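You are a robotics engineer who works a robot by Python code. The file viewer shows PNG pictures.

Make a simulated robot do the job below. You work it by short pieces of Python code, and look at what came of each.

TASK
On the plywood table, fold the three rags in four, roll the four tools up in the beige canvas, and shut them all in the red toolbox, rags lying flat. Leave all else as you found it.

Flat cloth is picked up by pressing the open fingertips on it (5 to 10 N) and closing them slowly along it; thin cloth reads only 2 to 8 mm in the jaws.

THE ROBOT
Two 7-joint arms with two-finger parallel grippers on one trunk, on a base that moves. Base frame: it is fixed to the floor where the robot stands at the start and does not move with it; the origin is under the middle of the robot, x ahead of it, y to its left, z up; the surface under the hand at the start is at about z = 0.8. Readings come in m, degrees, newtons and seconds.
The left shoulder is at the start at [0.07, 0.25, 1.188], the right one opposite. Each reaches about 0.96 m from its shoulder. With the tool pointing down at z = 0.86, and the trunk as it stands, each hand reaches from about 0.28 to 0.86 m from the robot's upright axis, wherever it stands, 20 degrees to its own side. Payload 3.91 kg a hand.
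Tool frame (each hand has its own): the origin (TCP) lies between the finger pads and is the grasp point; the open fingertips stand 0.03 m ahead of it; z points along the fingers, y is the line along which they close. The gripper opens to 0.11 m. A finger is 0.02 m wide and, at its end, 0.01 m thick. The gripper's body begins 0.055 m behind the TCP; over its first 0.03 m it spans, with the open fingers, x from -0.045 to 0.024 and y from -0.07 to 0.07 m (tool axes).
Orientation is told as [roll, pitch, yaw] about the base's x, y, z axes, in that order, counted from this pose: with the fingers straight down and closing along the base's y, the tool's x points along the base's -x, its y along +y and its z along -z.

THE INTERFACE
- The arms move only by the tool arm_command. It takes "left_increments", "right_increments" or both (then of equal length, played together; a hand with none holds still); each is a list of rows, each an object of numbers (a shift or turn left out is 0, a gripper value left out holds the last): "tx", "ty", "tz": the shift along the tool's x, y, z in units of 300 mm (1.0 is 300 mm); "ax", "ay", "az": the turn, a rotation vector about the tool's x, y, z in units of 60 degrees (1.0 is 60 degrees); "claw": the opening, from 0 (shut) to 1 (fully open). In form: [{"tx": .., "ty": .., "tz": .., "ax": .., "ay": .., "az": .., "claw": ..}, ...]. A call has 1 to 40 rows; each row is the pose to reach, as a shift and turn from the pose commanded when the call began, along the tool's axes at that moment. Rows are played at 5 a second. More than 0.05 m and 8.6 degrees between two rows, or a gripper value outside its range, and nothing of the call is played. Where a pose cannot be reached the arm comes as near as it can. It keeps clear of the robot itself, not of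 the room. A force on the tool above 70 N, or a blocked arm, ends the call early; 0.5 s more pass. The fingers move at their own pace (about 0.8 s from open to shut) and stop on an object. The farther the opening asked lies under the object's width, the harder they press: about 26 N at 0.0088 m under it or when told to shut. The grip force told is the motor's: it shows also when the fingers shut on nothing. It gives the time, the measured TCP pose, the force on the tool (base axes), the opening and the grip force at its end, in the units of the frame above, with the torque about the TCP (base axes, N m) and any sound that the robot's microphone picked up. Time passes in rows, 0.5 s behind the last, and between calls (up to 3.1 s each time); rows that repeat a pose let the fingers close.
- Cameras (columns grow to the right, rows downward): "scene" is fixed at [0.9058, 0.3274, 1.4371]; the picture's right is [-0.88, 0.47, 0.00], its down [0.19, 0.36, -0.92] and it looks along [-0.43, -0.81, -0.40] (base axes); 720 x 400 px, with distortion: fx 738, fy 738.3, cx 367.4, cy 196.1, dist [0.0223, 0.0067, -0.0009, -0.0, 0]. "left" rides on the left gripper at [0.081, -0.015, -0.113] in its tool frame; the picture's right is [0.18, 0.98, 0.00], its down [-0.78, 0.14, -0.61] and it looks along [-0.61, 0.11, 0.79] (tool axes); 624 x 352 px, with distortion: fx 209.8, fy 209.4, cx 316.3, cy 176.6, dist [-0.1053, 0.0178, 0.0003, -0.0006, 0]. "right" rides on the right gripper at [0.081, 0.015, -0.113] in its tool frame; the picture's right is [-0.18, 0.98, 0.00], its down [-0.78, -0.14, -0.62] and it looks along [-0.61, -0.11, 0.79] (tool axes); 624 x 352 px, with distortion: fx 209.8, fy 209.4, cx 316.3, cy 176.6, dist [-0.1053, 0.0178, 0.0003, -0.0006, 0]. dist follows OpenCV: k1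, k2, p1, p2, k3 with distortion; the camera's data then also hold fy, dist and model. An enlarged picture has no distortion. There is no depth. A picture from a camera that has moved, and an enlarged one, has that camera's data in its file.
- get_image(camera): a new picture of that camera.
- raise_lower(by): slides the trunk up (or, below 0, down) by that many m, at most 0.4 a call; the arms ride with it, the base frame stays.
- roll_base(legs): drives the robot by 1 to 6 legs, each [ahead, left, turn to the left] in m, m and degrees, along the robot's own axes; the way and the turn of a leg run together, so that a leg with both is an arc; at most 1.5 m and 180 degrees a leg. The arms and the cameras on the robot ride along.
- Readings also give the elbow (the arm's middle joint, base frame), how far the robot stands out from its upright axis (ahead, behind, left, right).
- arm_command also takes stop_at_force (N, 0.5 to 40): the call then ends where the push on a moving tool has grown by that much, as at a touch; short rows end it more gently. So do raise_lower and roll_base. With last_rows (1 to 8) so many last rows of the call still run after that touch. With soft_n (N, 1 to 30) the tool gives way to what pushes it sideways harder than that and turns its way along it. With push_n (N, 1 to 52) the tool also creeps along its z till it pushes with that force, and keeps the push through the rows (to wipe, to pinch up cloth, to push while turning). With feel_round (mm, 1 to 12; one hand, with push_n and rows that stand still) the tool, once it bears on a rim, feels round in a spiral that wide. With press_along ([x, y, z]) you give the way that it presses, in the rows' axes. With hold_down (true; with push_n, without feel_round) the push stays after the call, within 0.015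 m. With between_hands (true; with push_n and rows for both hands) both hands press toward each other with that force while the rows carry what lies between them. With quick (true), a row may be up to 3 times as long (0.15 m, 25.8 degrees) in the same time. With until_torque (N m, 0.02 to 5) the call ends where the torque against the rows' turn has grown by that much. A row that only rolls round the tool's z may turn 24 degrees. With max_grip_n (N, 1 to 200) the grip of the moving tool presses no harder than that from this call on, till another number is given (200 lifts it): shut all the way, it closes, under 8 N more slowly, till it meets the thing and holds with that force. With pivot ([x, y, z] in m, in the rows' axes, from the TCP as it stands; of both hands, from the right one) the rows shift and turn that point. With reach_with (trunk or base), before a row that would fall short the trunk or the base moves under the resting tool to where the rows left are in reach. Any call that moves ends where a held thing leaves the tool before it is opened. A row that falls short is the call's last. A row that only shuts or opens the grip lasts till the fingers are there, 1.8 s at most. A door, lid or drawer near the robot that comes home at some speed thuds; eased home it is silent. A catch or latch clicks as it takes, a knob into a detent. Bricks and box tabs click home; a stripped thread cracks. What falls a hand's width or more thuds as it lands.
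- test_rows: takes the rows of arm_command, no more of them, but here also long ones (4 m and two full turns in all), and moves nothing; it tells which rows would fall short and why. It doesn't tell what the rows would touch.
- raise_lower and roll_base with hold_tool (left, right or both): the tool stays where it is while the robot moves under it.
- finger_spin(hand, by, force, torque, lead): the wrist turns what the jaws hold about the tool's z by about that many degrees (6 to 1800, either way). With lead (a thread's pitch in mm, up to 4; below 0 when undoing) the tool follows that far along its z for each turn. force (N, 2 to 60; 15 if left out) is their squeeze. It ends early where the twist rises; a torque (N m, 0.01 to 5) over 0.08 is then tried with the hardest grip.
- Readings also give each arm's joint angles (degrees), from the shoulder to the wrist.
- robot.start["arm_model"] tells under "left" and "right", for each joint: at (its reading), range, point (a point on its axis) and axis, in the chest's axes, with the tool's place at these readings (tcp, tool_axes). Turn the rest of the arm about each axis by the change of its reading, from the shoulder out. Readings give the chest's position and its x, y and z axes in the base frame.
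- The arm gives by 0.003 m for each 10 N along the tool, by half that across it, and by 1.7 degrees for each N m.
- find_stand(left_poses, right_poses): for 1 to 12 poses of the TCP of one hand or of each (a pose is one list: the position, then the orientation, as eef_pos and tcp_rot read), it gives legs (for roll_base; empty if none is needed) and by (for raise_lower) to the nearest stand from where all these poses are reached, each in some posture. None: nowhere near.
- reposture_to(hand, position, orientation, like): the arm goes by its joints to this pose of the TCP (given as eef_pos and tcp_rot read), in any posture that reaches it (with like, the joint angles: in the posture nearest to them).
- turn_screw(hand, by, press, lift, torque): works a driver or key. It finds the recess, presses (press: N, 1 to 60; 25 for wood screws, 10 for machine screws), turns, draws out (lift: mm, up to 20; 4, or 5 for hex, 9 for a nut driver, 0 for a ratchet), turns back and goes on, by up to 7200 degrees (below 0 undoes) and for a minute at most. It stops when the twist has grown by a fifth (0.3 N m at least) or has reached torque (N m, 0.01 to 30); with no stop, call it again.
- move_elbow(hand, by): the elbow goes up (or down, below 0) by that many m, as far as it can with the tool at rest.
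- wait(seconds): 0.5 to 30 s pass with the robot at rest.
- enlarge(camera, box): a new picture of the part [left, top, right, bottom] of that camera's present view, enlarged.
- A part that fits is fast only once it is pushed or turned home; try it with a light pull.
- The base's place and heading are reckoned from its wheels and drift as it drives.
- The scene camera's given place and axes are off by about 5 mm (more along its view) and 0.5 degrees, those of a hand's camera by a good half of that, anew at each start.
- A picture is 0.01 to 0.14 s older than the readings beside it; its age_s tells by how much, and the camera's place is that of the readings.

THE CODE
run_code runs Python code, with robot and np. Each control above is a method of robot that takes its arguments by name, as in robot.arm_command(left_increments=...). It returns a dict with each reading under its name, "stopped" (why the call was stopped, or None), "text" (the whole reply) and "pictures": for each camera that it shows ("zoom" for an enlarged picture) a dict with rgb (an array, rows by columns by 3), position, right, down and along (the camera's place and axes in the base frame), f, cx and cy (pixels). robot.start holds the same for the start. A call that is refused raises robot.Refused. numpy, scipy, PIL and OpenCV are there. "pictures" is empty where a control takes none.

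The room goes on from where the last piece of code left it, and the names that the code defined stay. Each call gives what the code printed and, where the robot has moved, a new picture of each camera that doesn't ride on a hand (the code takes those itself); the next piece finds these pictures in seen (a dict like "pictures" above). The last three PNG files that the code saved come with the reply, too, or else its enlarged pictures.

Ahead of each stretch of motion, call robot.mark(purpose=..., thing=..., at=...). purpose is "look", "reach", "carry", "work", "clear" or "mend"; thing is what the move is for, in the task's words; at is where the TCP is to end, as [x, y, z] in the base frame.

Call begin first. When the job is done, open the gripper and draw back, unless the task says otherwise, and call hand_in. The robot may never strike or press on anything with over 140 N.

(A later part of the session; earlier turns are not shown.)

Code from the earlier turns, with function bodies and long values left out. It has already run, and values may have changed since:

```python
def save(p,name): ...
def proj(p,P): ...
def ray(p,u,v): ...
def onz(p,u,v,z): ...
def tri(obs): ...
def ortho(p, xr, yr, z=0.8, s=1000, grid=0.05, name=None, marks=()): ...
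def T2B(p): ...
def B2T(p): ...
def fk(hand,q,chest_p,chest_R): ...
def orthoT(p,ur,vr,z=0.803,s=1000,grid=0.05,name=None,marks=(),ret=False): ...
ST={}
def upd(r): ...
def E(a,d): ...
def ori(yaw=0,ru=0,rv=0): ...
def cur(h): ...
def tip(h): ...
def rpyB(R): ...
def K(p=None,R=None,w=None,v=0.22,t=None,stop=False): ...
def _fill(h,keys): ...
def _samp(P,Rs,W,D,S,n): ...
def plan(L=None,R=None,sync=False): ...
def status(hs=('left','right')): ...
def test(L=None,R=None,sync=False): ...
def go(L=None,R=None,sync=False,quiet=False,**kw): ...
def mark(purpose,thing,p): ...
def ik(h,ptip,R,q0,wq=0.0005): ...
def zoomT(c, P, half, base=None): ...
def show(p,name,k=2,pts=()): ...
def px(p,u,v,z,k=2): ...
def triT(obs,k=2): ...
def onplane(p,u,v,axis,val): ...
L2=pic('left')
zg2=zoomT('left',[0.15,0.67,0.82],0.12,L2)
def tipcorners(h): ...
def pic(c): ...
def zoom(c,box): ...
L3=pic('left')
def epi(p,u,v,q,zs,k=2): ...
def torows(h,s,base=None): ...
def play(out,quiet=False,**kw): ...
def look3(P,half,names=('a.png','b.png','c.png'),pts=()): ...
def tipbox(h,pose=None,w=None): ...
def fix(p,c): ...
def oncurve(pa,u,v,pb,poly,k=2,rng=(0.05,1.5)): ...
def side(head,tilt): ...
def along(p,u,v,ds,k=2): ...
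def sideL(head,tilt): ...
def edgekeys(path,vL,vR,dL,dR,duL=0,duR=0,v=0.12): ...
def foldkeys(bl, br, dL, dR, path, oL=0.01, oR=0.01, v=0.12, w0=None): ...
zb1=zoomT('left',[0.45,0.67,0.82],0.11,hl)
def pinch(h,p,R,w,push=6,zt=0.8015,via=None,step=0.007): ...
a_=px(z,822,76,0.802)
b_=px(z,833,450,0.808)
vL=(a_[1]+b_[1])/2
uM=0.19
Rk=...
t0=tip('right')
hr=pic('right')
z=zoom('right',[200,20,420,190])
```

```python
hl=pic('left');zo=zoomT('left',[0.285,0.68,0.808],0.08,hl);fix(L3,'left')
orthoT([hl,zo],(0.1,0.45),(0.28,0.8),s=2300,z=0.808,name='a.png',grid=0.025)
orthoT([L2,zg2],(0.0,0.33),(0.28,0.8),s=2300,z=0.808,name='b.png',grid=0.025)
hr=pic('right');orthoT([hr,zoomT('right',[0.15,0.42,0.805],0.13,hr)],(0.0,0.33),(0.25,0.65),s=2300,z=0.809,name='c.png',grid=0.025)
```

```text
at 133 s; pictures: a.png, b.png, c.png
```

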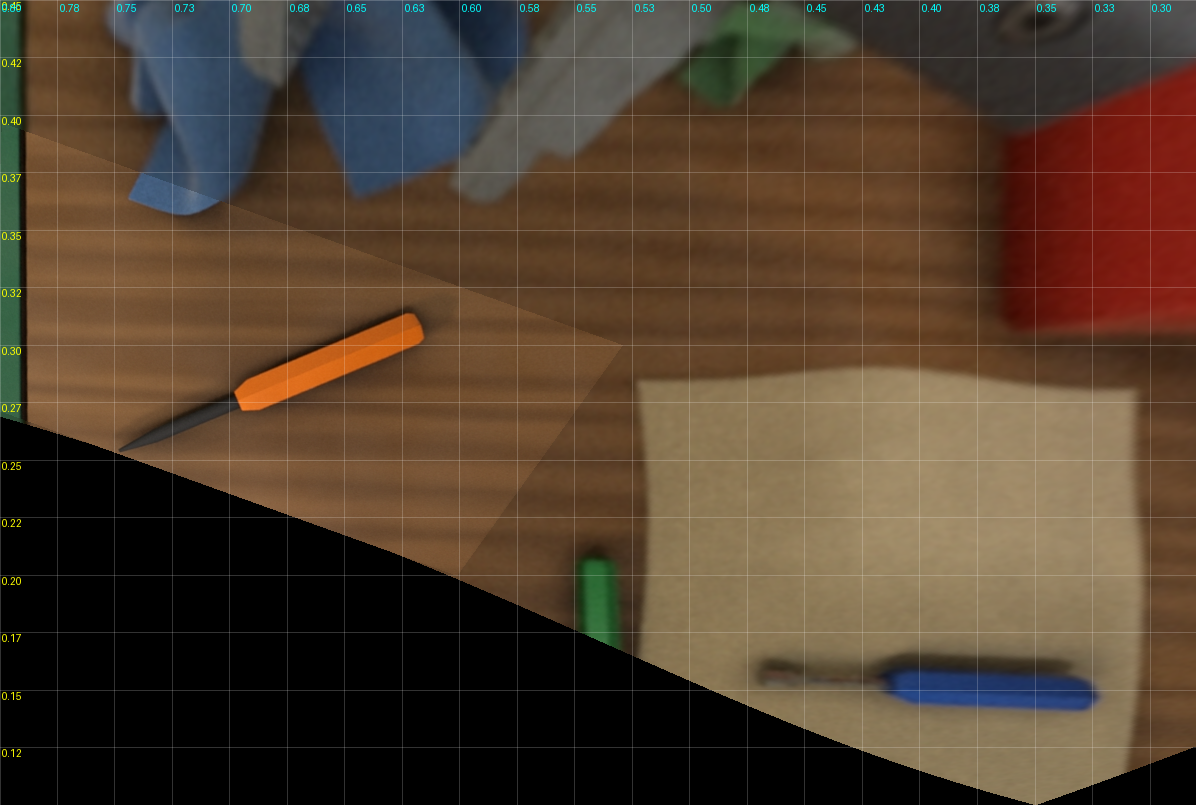

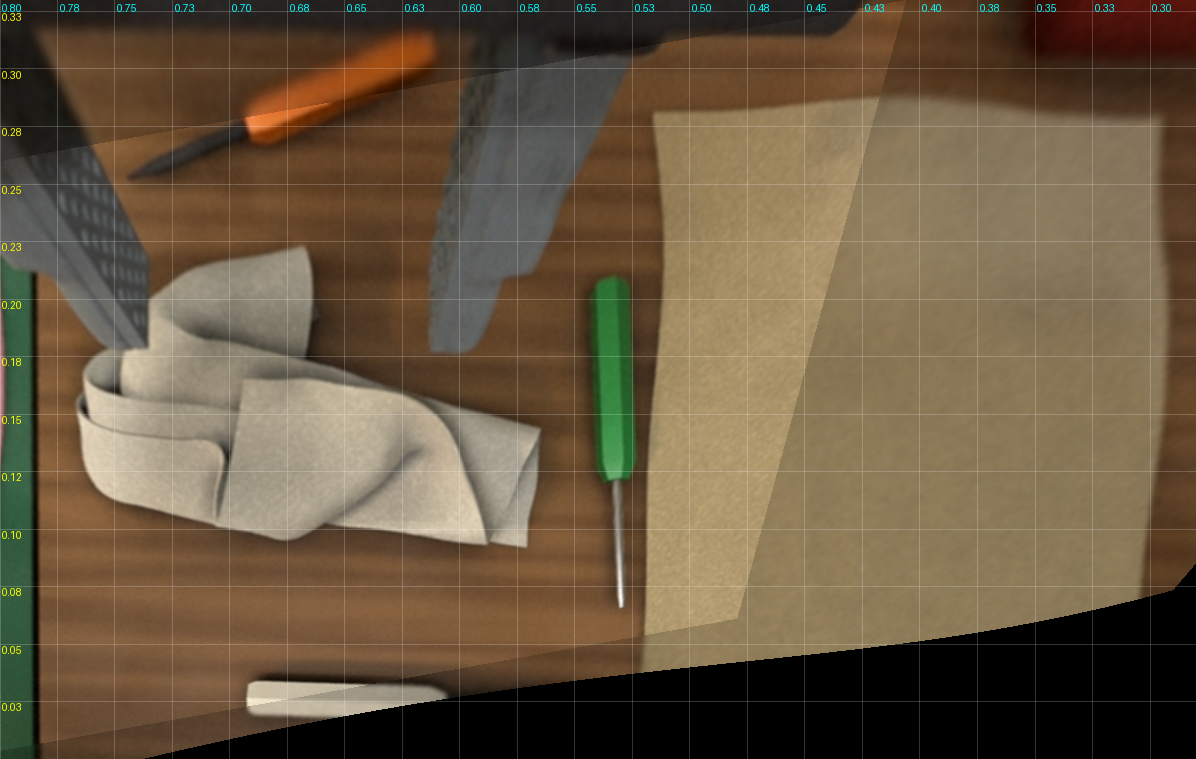

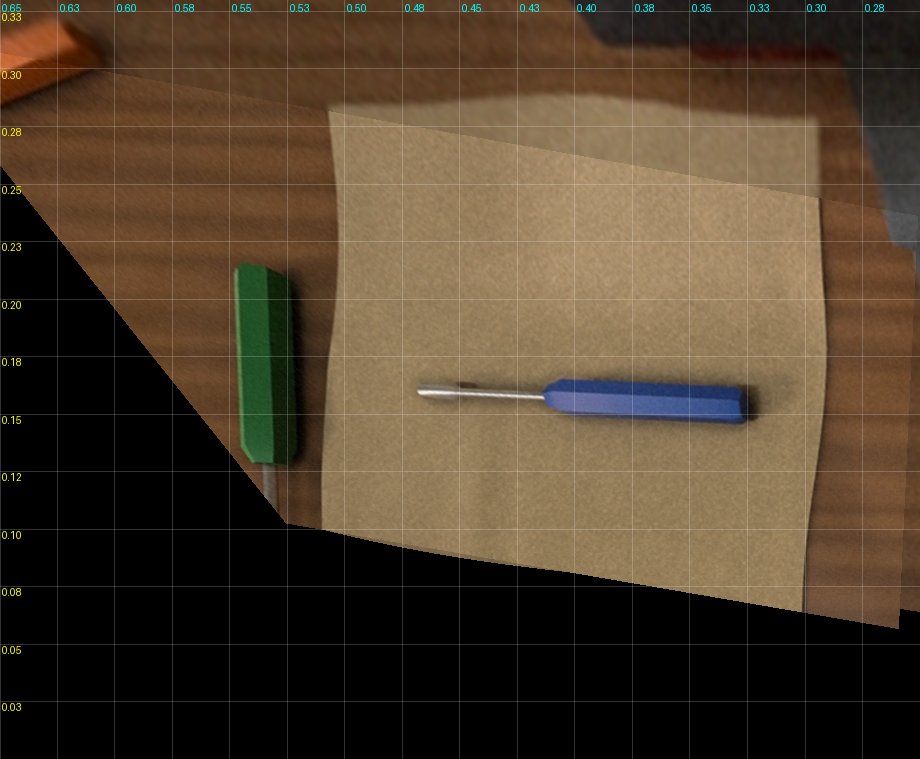

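```python
mark('reach','orange tool (one of the four tools)',[0.292,0.657,0.803])
go(L=[K([0.294,0.657,0.86],ori(-68),w=0.036),K([0.292,0.657,0.8035],v=0.12,stop=True),K(w=0.0,t=0.4),K(t=0.4)],R=[K([0.12,0.19,0.93],ori(0,0))])
assert 0.008<ST['left_width']<0.02
mark('carry','orange tool onto the canvas',[0.117,0.377,0.806])
go(L=[K([0.27,0.635,0.85],v=0.18),K([0.16,0.46,0.87],ori(-86)),K([0.118,0.38,0.835],ori(-91.5)),K([0.117,0.377,0.8065],v=0.08)])
hl=zoom('left',[200,20,440,200]);show(hl,'a.png')
```

```text
t 136.3 rows 14
left tip [0.2912 0.6562 0.8039] z [-0. -0. -1.] x [-0.37  0.93  0.  ] w 0.0147 g 25.3 F [-0.1  0.1  0.3] q [93.2, 44.1, -117.7, 86.7, 94.1, -64.7, -26.5]
right tip [0.1205 0.1898 0.9294] z [-0. -0. -1.] x [-1.  0.  0.] w 0.0355 g 0.1 F [-0.4 -0.2  0.2] q [96.7, 43.5, -101.8, 122.0, 90.2, -81.5, 77.8]
t 140.0 rows 13
left tip [0.1178 0.3765 0.8055] z [ 0.  0. -1.] x [0.02 1.   0.  ] w 0.0147 g 26.0 F [0.4 0.2 2.1] q [93.4, 18.9, -117.0, 110.1, 83.6, -64.8, 1.0]
at 140 s; pictures: scene, a.png
```

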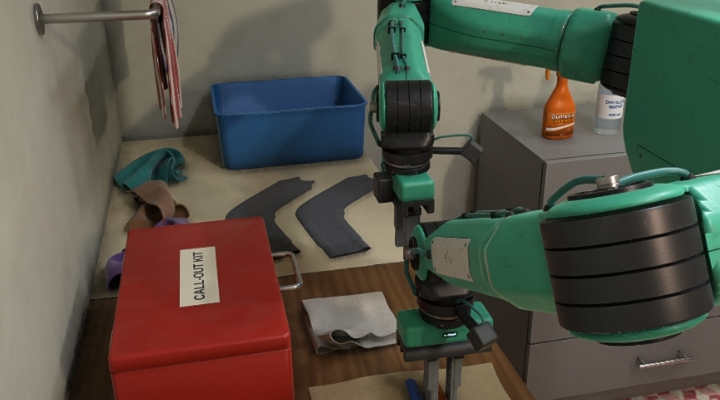

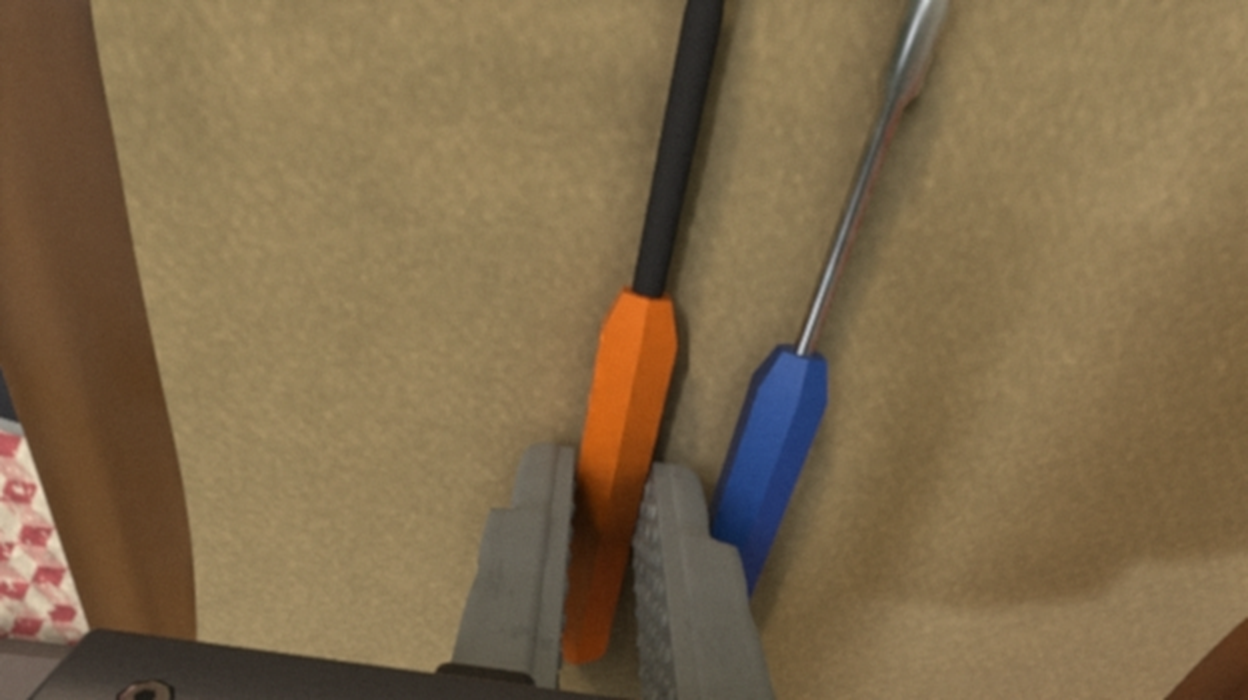

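```python
mark('reach','white tool (one of the four tools)',[0.026,0.655,0.803])
go(L=[K(w=0.022,t=0.4,stop=True),K([0.115,0.382,0.845],v=0.14),K([0.045,0.60,0.865],ori(-90),w=0.036),K([0.027,0.655,0.835],v=0.14)])
hl=pic('left');orthoT([hl,zoom('left',[230,20,400,190])],(-0.02,0.22),(0.45,0.75),s=3000,z=0.808,name='a.png',grid=0.025,marks=[(0.026,0.655)])
```

```text
t 144.1 rows 14
left tip [0.0279 0.6552 0.8337] z [ 0. -0. -1.] x [ 0.  1. -0.] w 0.0338 g 0.1 F [-0.4 -0.2  0. ] q [98.2, 70.0, -123.3, 135.6, 72.9, -70.2, -21.9]
at 144 s; pictures: scene, a.png
```

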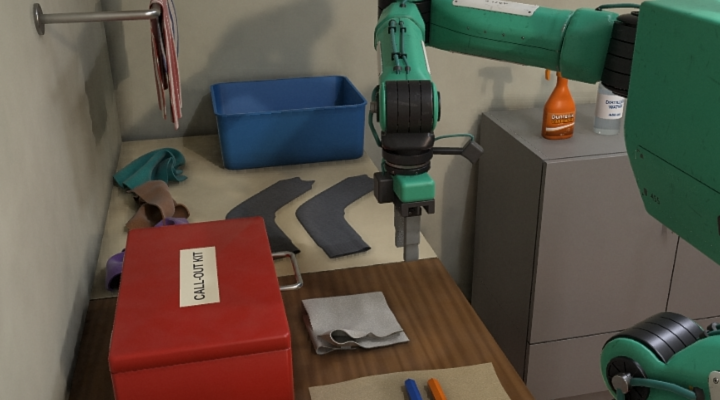

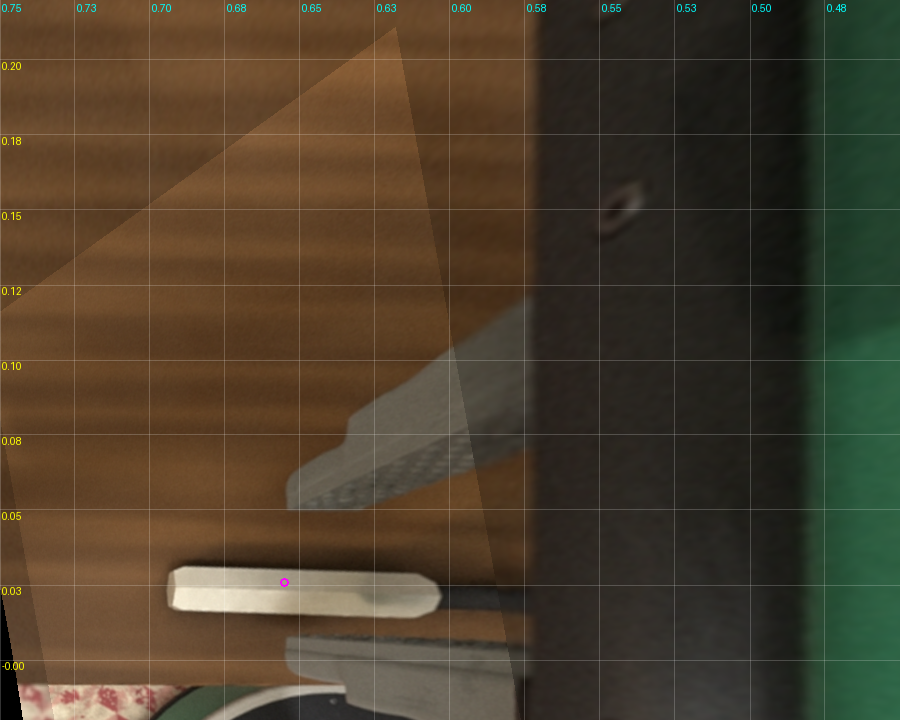

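```python
go(L=[K([0.0235,0.654,0.8035],ori(-92),v=0.1,stop=True),K(w=0.0,t=0.4),K(t=0.4)])
assert 0.008<ST['left_width']<0.02
mark('carry','white tool onto the canvas',[0.136,0.439,0.815])
go(L=[K([0.04,0.64,0.845],v=0.18),K([0.115,0.48,0.86]),K([0.135,0.44,0.838]),K([0.1355,0.439,0.824],v=0.08)])
hl=pic('left');z=zoom('left',[200,20,440,200]);show(z,'a.png')
show(zoomT('right',[0.135,0.40,0.815],0.08),'b.png')
```

```text
t 150.8 rows 6
left tip [0.0229 0.6538 0.8041] z [-0. -0. -1.] x [ 0.03  1.   -0.  ] w 0.0147 g 26.4 F [-0.1  0.2  0.1] q [94.2, 68.7, -124.6, 134.3, 68.7, -67.3, -22.1]
t 153.8 rows 10
left tip [0.1345 0.439  0.8232] z [ 0.  0. -1.] x [0.03 1.   0.  ] w 0.0147 g 25.2 F [ 0.  -0.1  0. ] q [92.1, 29.8, -113.2, 113.2, 82.4, -68.8, -7.1]
at 154 s; pictures: scene, a.png, b.png
```

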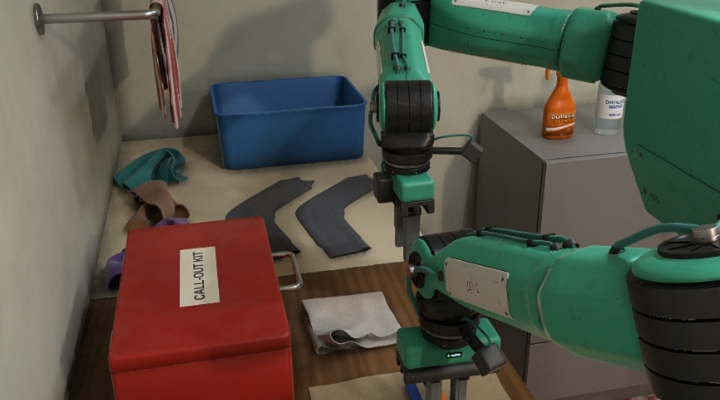

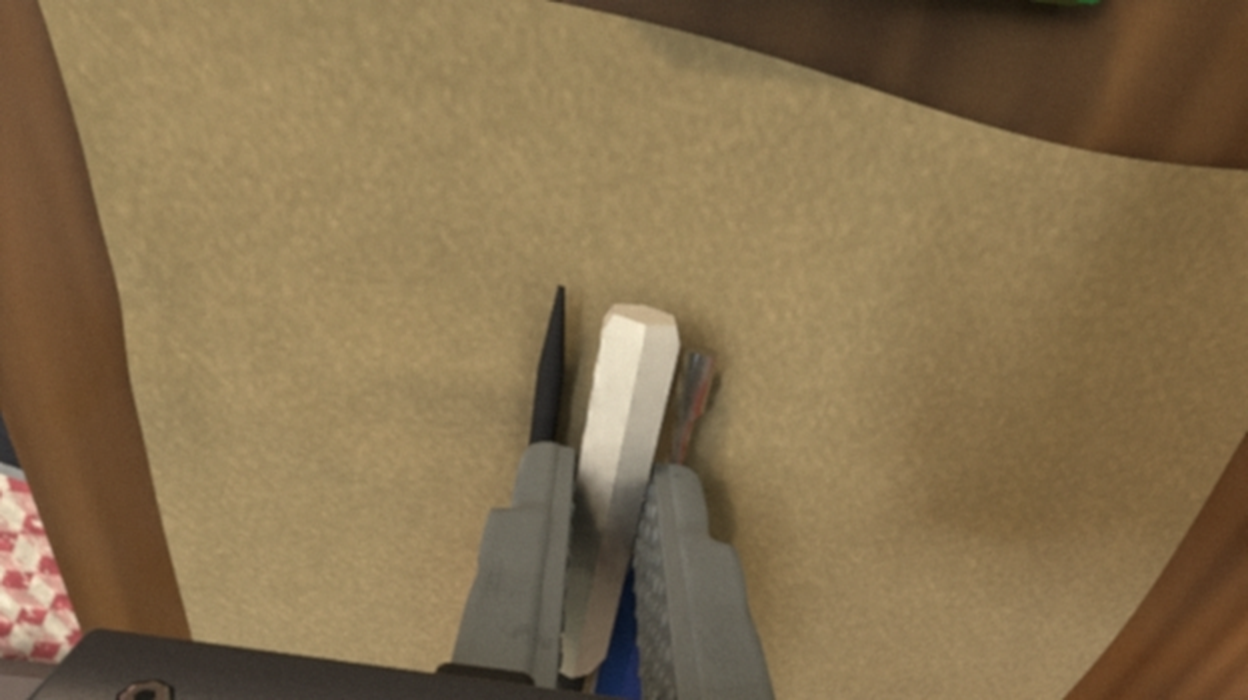

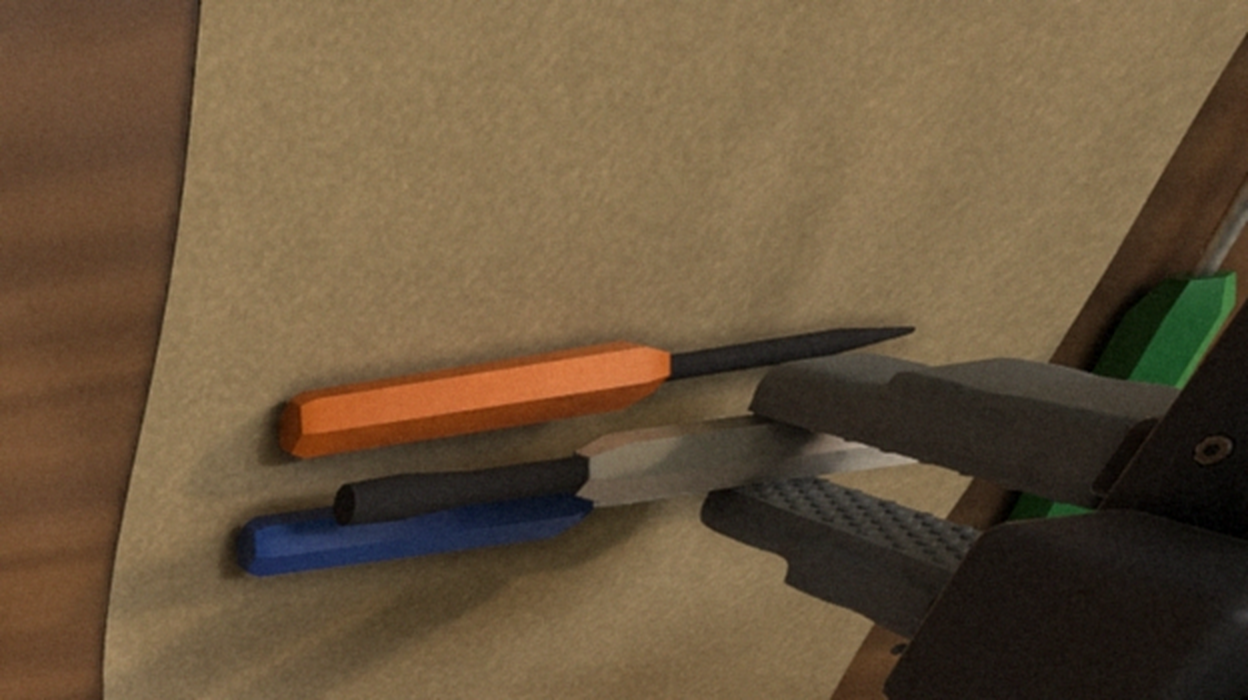

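```python
go(L=[K([0.135,0.439,0.8145],v=0.06,stop=True),K(w=0.024,t=0.4,stop=True)],quiet=True)
mark('reach','green tool (one of the four tools)',[0.167,0.533,0.803])
Lk=[K([0.14,0.447,0.86],v=0.16),K([0.27,0.60,0.90],ori(-105)),K([0.372,0.645,0.87],ori(-112),w=0.04)]
Rk=[K([0.125,0.21,0.93],t=0.5),K([0.15,0.38,0.90]),K([0.168,0.533,0.845],ori(2),w=0.034)]
test(L=Lk,R=Rk,sync=True)
go(L=Lk,R=Rk,sync=True)
hr=pic('right');orthoT([hr,zoom('right',[130,0,400,190])],(0.05,0.28),(0.28,0.6),s=3300,z=0.808,name='a.png',grid=0.025,marks=[(0.167,0.533)])
hl=pic('left');zb2=zoomT('left',[0.42,0.66,0.81],0.1,hl);show(zb2,'b.png')
```

```text
13 rows: every row is in reach
t 158.5 rows 13
left tip [0.3718 0.6448 0.8709] z [ 0.01 -0.   -1.  ] x [ 0.37  0.93 -0.  ] w 0.0375 g 0.1 F [0.  0.  0.1] q [93.1, 36.9, -108.4, 71.1, 97.6, -74.7, -78.5]
right tip [0.1681 0.5333 0.845 ] z [-0.01 -0.   -1.  ] x [-1.   -0.04  0.01] w 0.0355 g 0.1 F [-0.6 -0.3 -0.2] q [85.6, -8.0, -101.2, 76.5, 88.3, -78.7, 82.6]
at 159 s; pictures: scene, a.png, b.png
```

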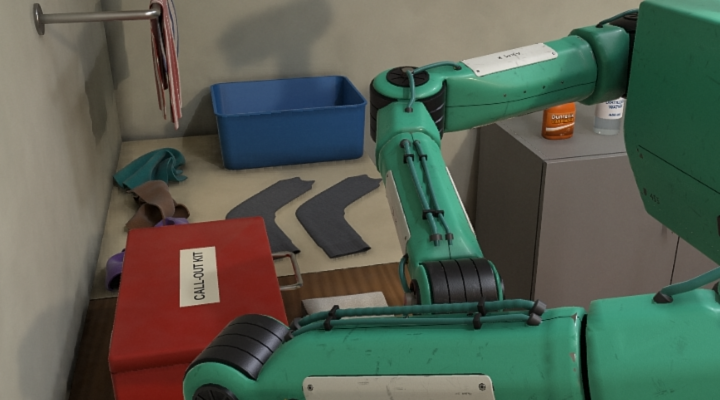

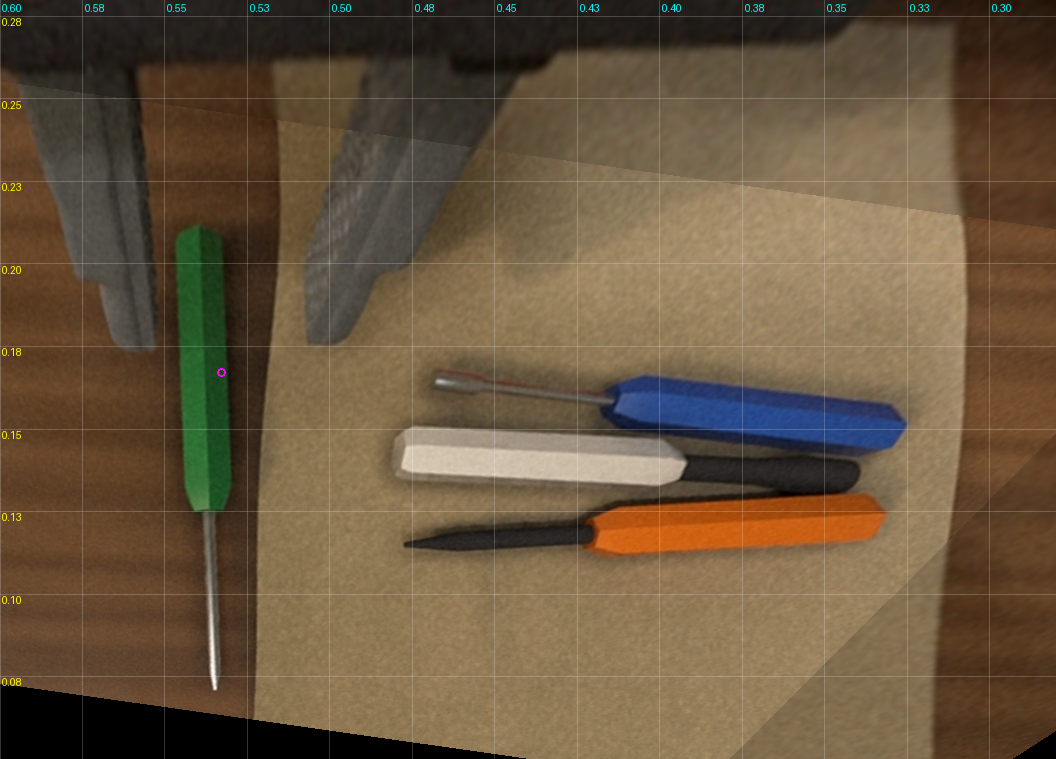

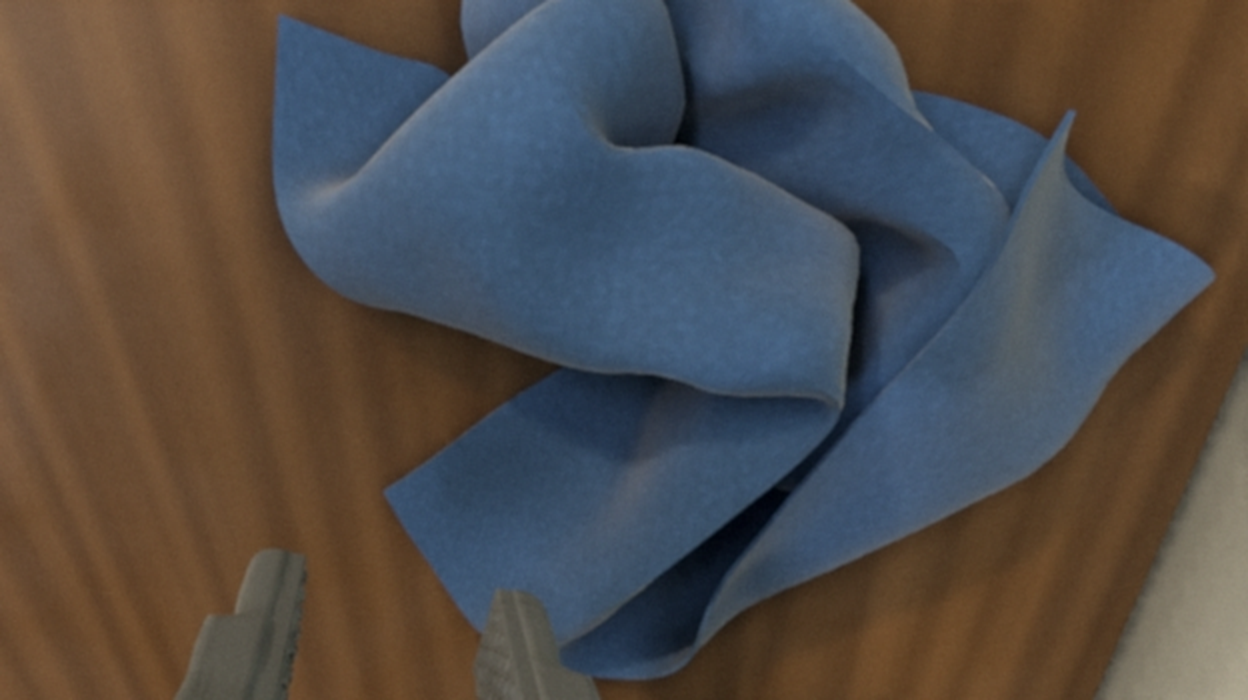

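```python
go(R=[K([0.168,0.538,0.8045],ori(2),w=0.028,v=0.1,stop=True),K(w=0.0,t=0.4),K(t=0.4)])
assert 0.008<ST['right_width']<0.02
mark('carry','green tool onto the canvas',[0.131,0.437,0.822])
go(R=[K([0.166,0.535,0.845],ori(8),v=0.15),K([0.14,0.46,0.862],ori(70)),K([0.131,0.438,0.845],ori(90.5)),K([0.131,0.437,0.825],v=0.07)])
z=zoom('right',[200,20,440,200]);show(z,'a.png')
```

```text
t 160.6 rows 7
right tip [0.1679 0.538  0.8045] z [ 0.  0. -1.] x [-1.   -0.03 -0.  ] w 0.015 g 24.0 F [-0.3 -0.4  0.2] q [82.4, -9.3, -104.0, 73.9, 85.8, -75.5, 82.2]
t 164.4 rows 17
right tip [0.1306 0.4375 0.8248] z [ 0.   -0.01 -1.  ] x [ 0.01 -1.    0.01] w 0.015 g 23.6 F [-0.7 -0.3  0.1] q [87.1, 5.1, -106.1, 96.4, 84.6, -74.3, 1.6]
at 164 s; pictures: scene, a.png
```

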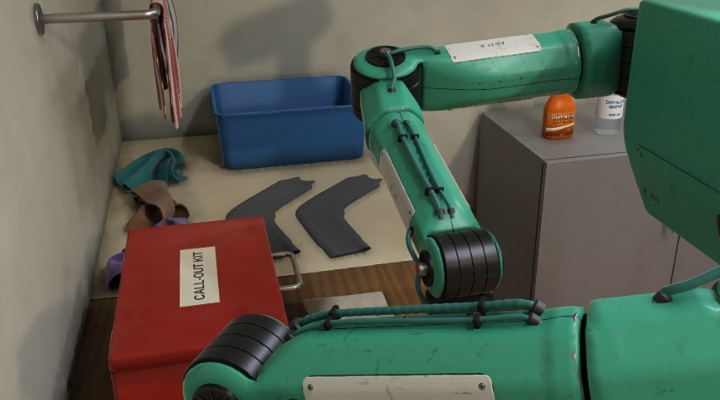

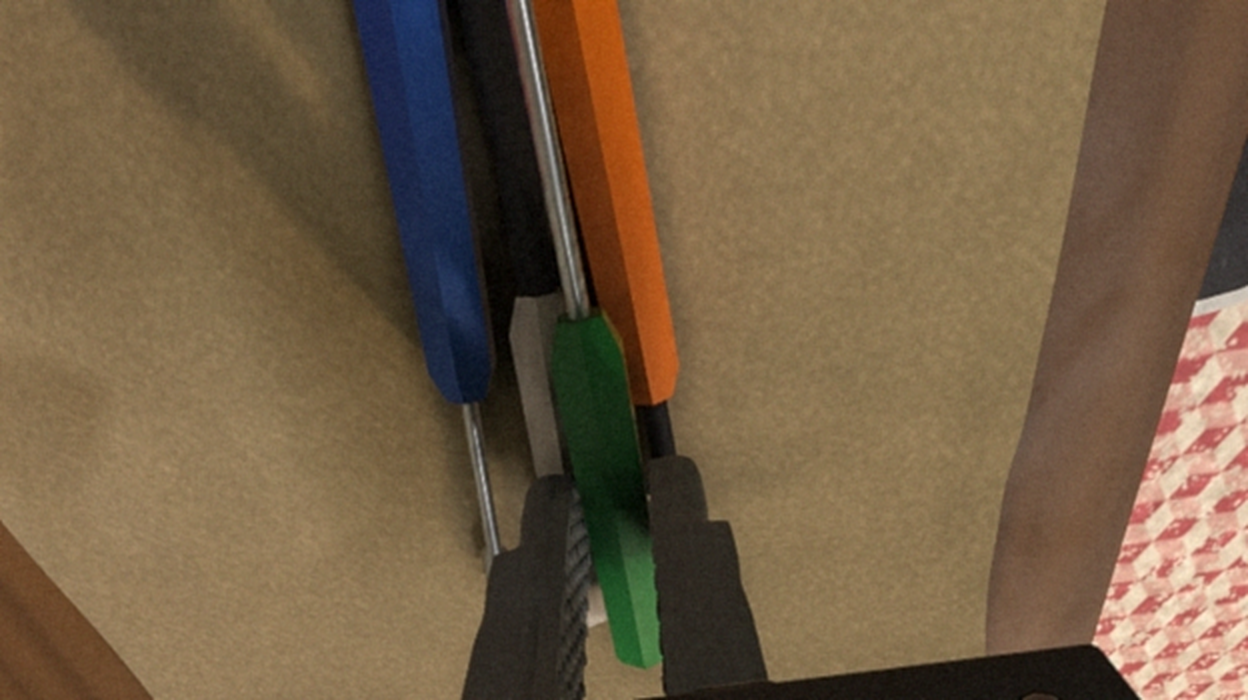

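```python
go(R=[K([0.131,0.437,0.821],t=0.4,stop=True),K(w=0.024,t=0.4,stop=True)],quiet=True)
mark('clear','green tool',[0.13,0.12,0.99])
go(R=[K([0.131,0.43,0.865],v=0.15),K([0.13,0.27,0.95],side(85,30),w=0.04),K([0.125,0.13,1.0],side(80,68))])
P1=px(zb2,385,492,0.802);e1=px(zb2,560,370,0.802);e2=px(zb2,478,632,0.803);P2=px(zb2,280,15,0.802)
print(P1,e1,e2,P2,triT([(zb1,347,88),(zb2,385,492)]))
h1=np.degrees(np.arctan2(*(e1-P1)[1::-1]));h2=np.degrees(np.arctan2(*(e2-P1)[1::-1]));print(h1,h2)
show(zoom('scene',[280,270,450,400]),'a.png')
```

```text
t 169.2 rows 13
right tip [0.1233 0.1305 0.9995] z [ 0.16  0.91 -0.37] x [-0.07 -0.37 -0.93] w 0.039 g 0.0 F [ 0.1 -0.3 -0.1] q [63.6, 80.6, -76.6, 121.1, 146.1, -40.2, -77.3]
[0.3687 0.6477 0.802 ] [0.4194 0.6699 0.802 ] [0.3884 0.5979 0.803 ] [0.3681 0.7482 0.802 ] (array([0.3686, 0.6448, 0.7964]), [[1.4, -1.7], [1.0, 1.4]])
23.655684531102644 -68.41380068140916
at 169 s; pictures: scene, a.png
```

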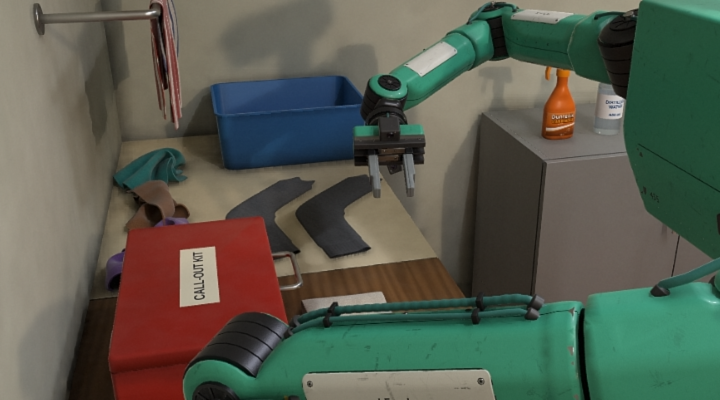

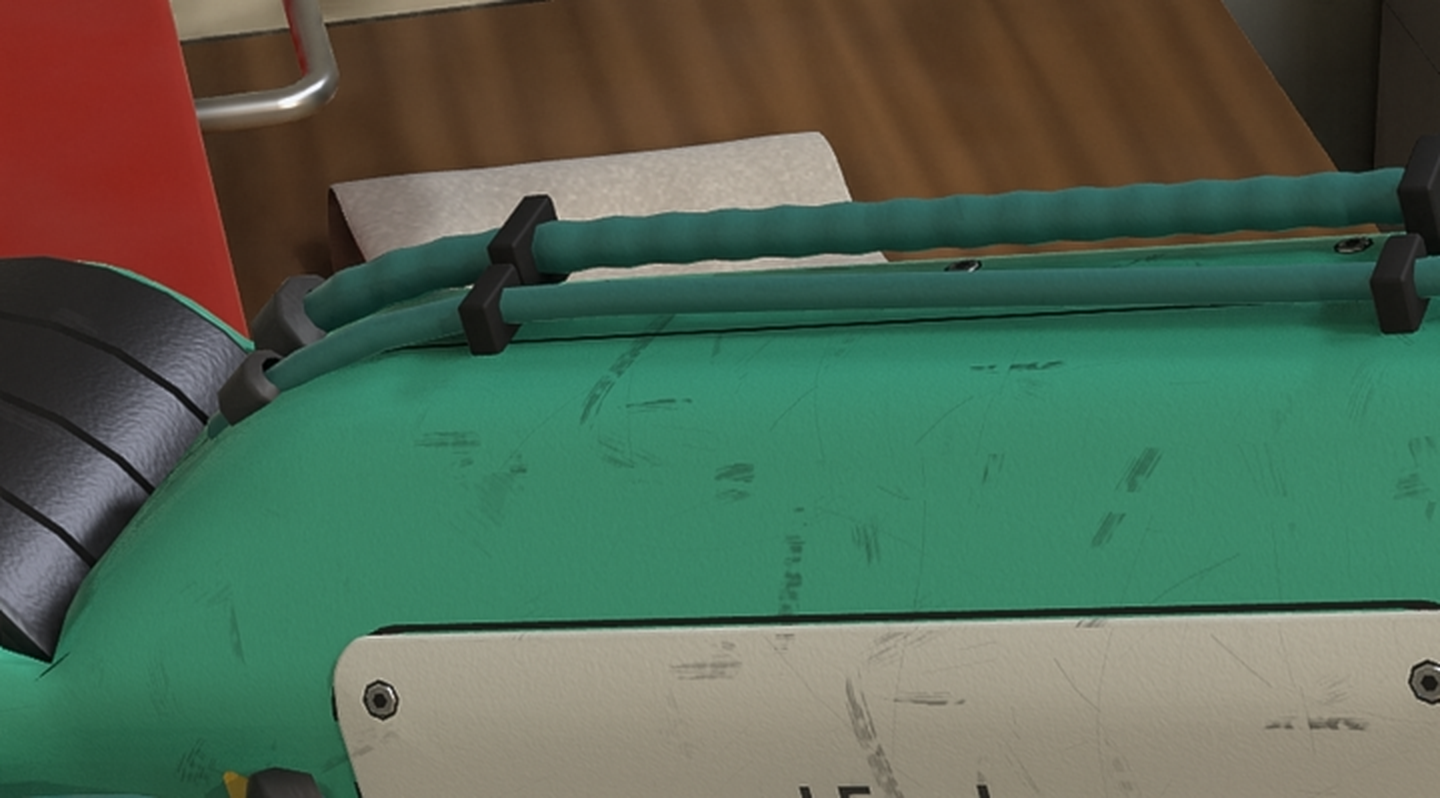

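```python
hb=np.radians(-22.4);d=np.array([np.cos(hb),np.sin(hb),0]);c0=np.array([0.3687,0.647,0])+0.014*d
mark('reach','blue rag corner',[c0[0],c0[1],0.80])
pinch('left',c0,ori(-112.4)@E('x',-2.5),0.038,zt=0.802,push=5)
show(zoom('left',[260,110,370,190]),'a.png')
```

```text
STOPPED: stopped in row 4 (left hand): the force on the tool changed by as much as was asked; the commanded pose now lies on the row's line, as far along as th
touch [0.3818 0.6418 0.799 ]
t 176.2 None
left tip [0.3822 0.6415 0.7991] z [ 0.04 -0.01 -1.  ] x [0.39 0.92 0.  ] w 0.002 g 23.8 F [1.2 0.1 5.6] q [86.6, 34.5, -109.2, 66.1, 95.5, -67.0, -81.2]
at 176 s; pictures: scene, a.png
```

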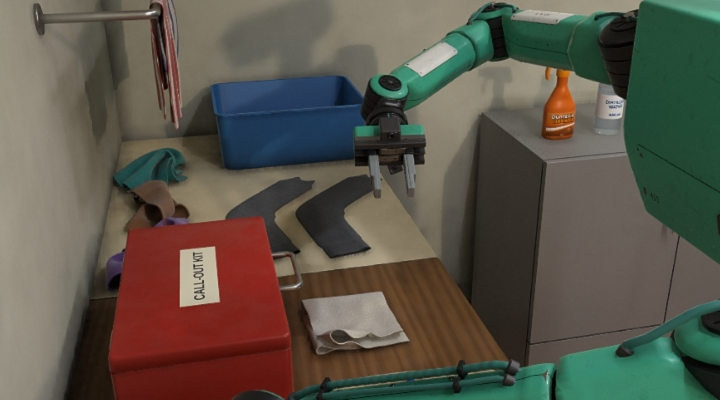

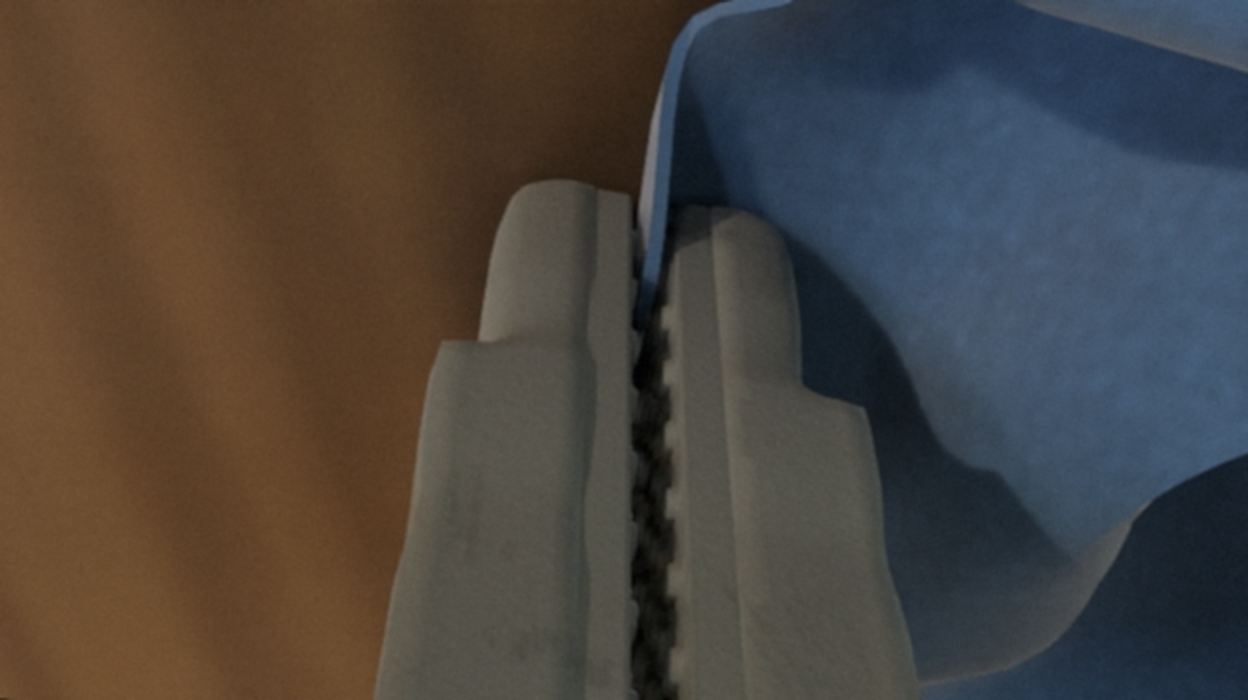

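```python
Lk=[K([0.385,0.643,0.83],t=0.4),K([0.39,0.655,0.97],v=0.2),K([0.33,0.64,1.15],ori(-100,-3),v=0.2),K([0.22,0.52,1.225],ori(-92,-5),v=0.18),K([0.17,0.33,1.23],ori(-90,-6),v=0.15),K(t=0.8)]
test(L=Lk)
mark('carry','blue rag',[0.17,0.33,1.23])
go(L=Lk)
hs=zoom('scene',[310,50,490,340]);show(hs,'a.png')
hr=zoom('right',[220,20,420,200]);show(hr,'b.png');hl=zoom('left',[250,0,410,160]);show(hl,'c.png')
```

```text
31 rows: every row is in reach
t 182.7 rows 31
left tip [0.172  0.3305 1.2289] z [-0.01 -0.11 -0.99] x [-0.    0.99 -0.11] w 0.002 g 24.1 F [0.4 0.1 0. ] q [124.9, 17.7, -94.6, 88.9, 125.2, -90.7, -17.5]
at 184 s; pictures: scene, a.png, b.png, c.png
```

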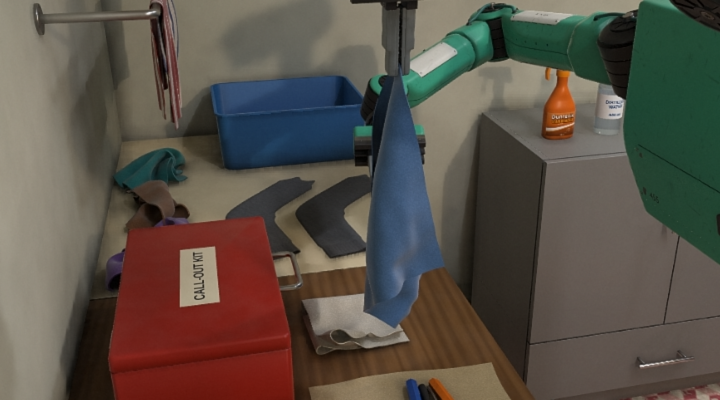

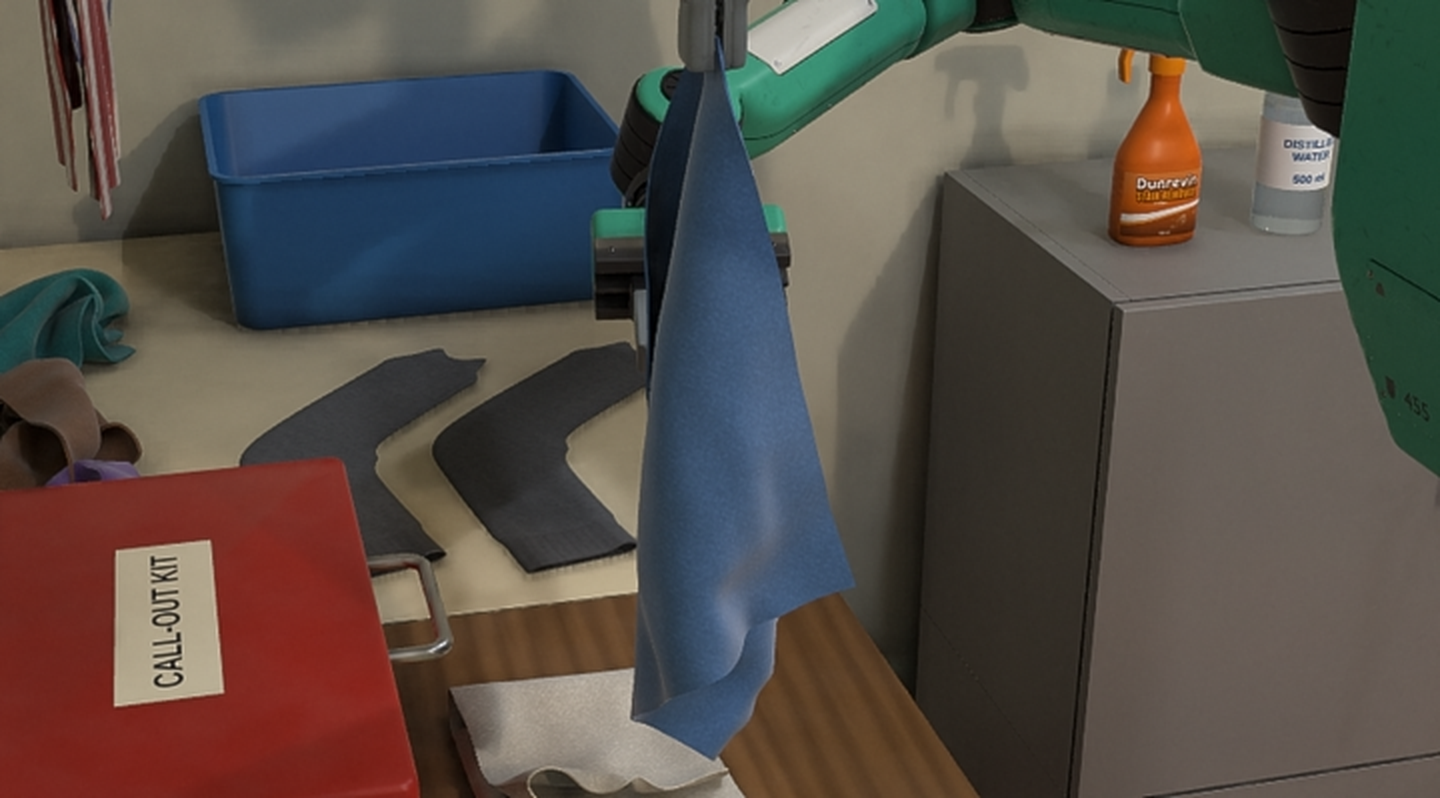

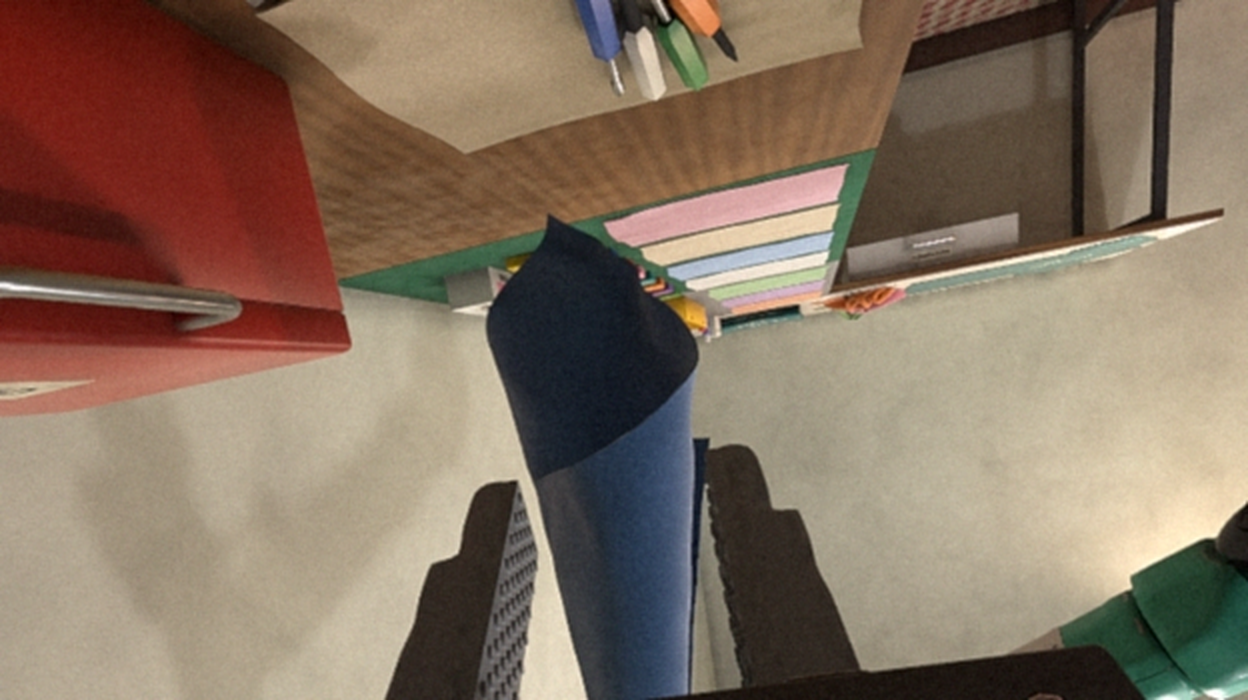

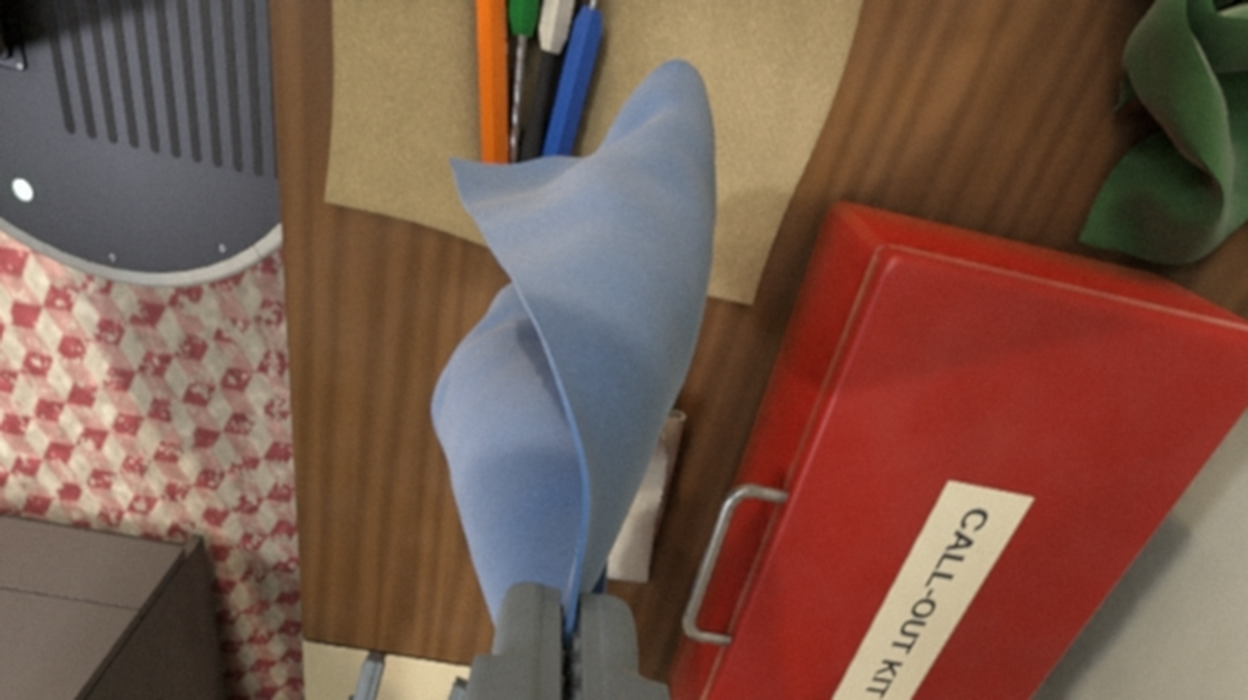

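```python
Q1,e=triT([(hs,853,587),(hl,450,158),(hr,707,440)]);print('Q1',Q1,e,np.linalg.norm(Q1-tip('left')))
print('bottom',triT([(hs,712,760),(hr,548,214)]))
c=along(hr,537,478,np.arange(0.24,0.36,0.02));print(np.array(c),[np.linalg.norm(x-tip('left')).round(3) for x in c])
hl2=zoom('left',[280,70,370,180]);show(hl2,'a.png',pts=c)
hr2=zoom('right',[280,110,350,190]);show(hr2,'b.png')
hs2=zoom('scene',[350,130,420,270]);show(hs2,'c.png',pts=c)
```

```text
Q1 [0.1224 0.3701 1.0059] [[-6.9, 0.6], [6.2, 0.4], [10.0, -0.4]] 0.23180358137598925
bottom (array([0.1746, 0.3244, 0.8952]), [[-8.3, -0.3], [8.8, -1.7]])
[[0.1654 0.1982 0.9962]
 [0.1722 0.2169 0.9978]
 [0.179  0.2356 0.9994]
 [0.1858 0.2544 1.001 ]
 [0.1927 0.2731 1.0025]
 [0.1995 0.2918 1.0041]] [np.float64(0.268), np.float64(0.257), np.float64(0.248), np.float64(0.241), np.float64(0.234), np.float64(0.23)]
at 186 s; pictures: a.png, b.png, c.png
```

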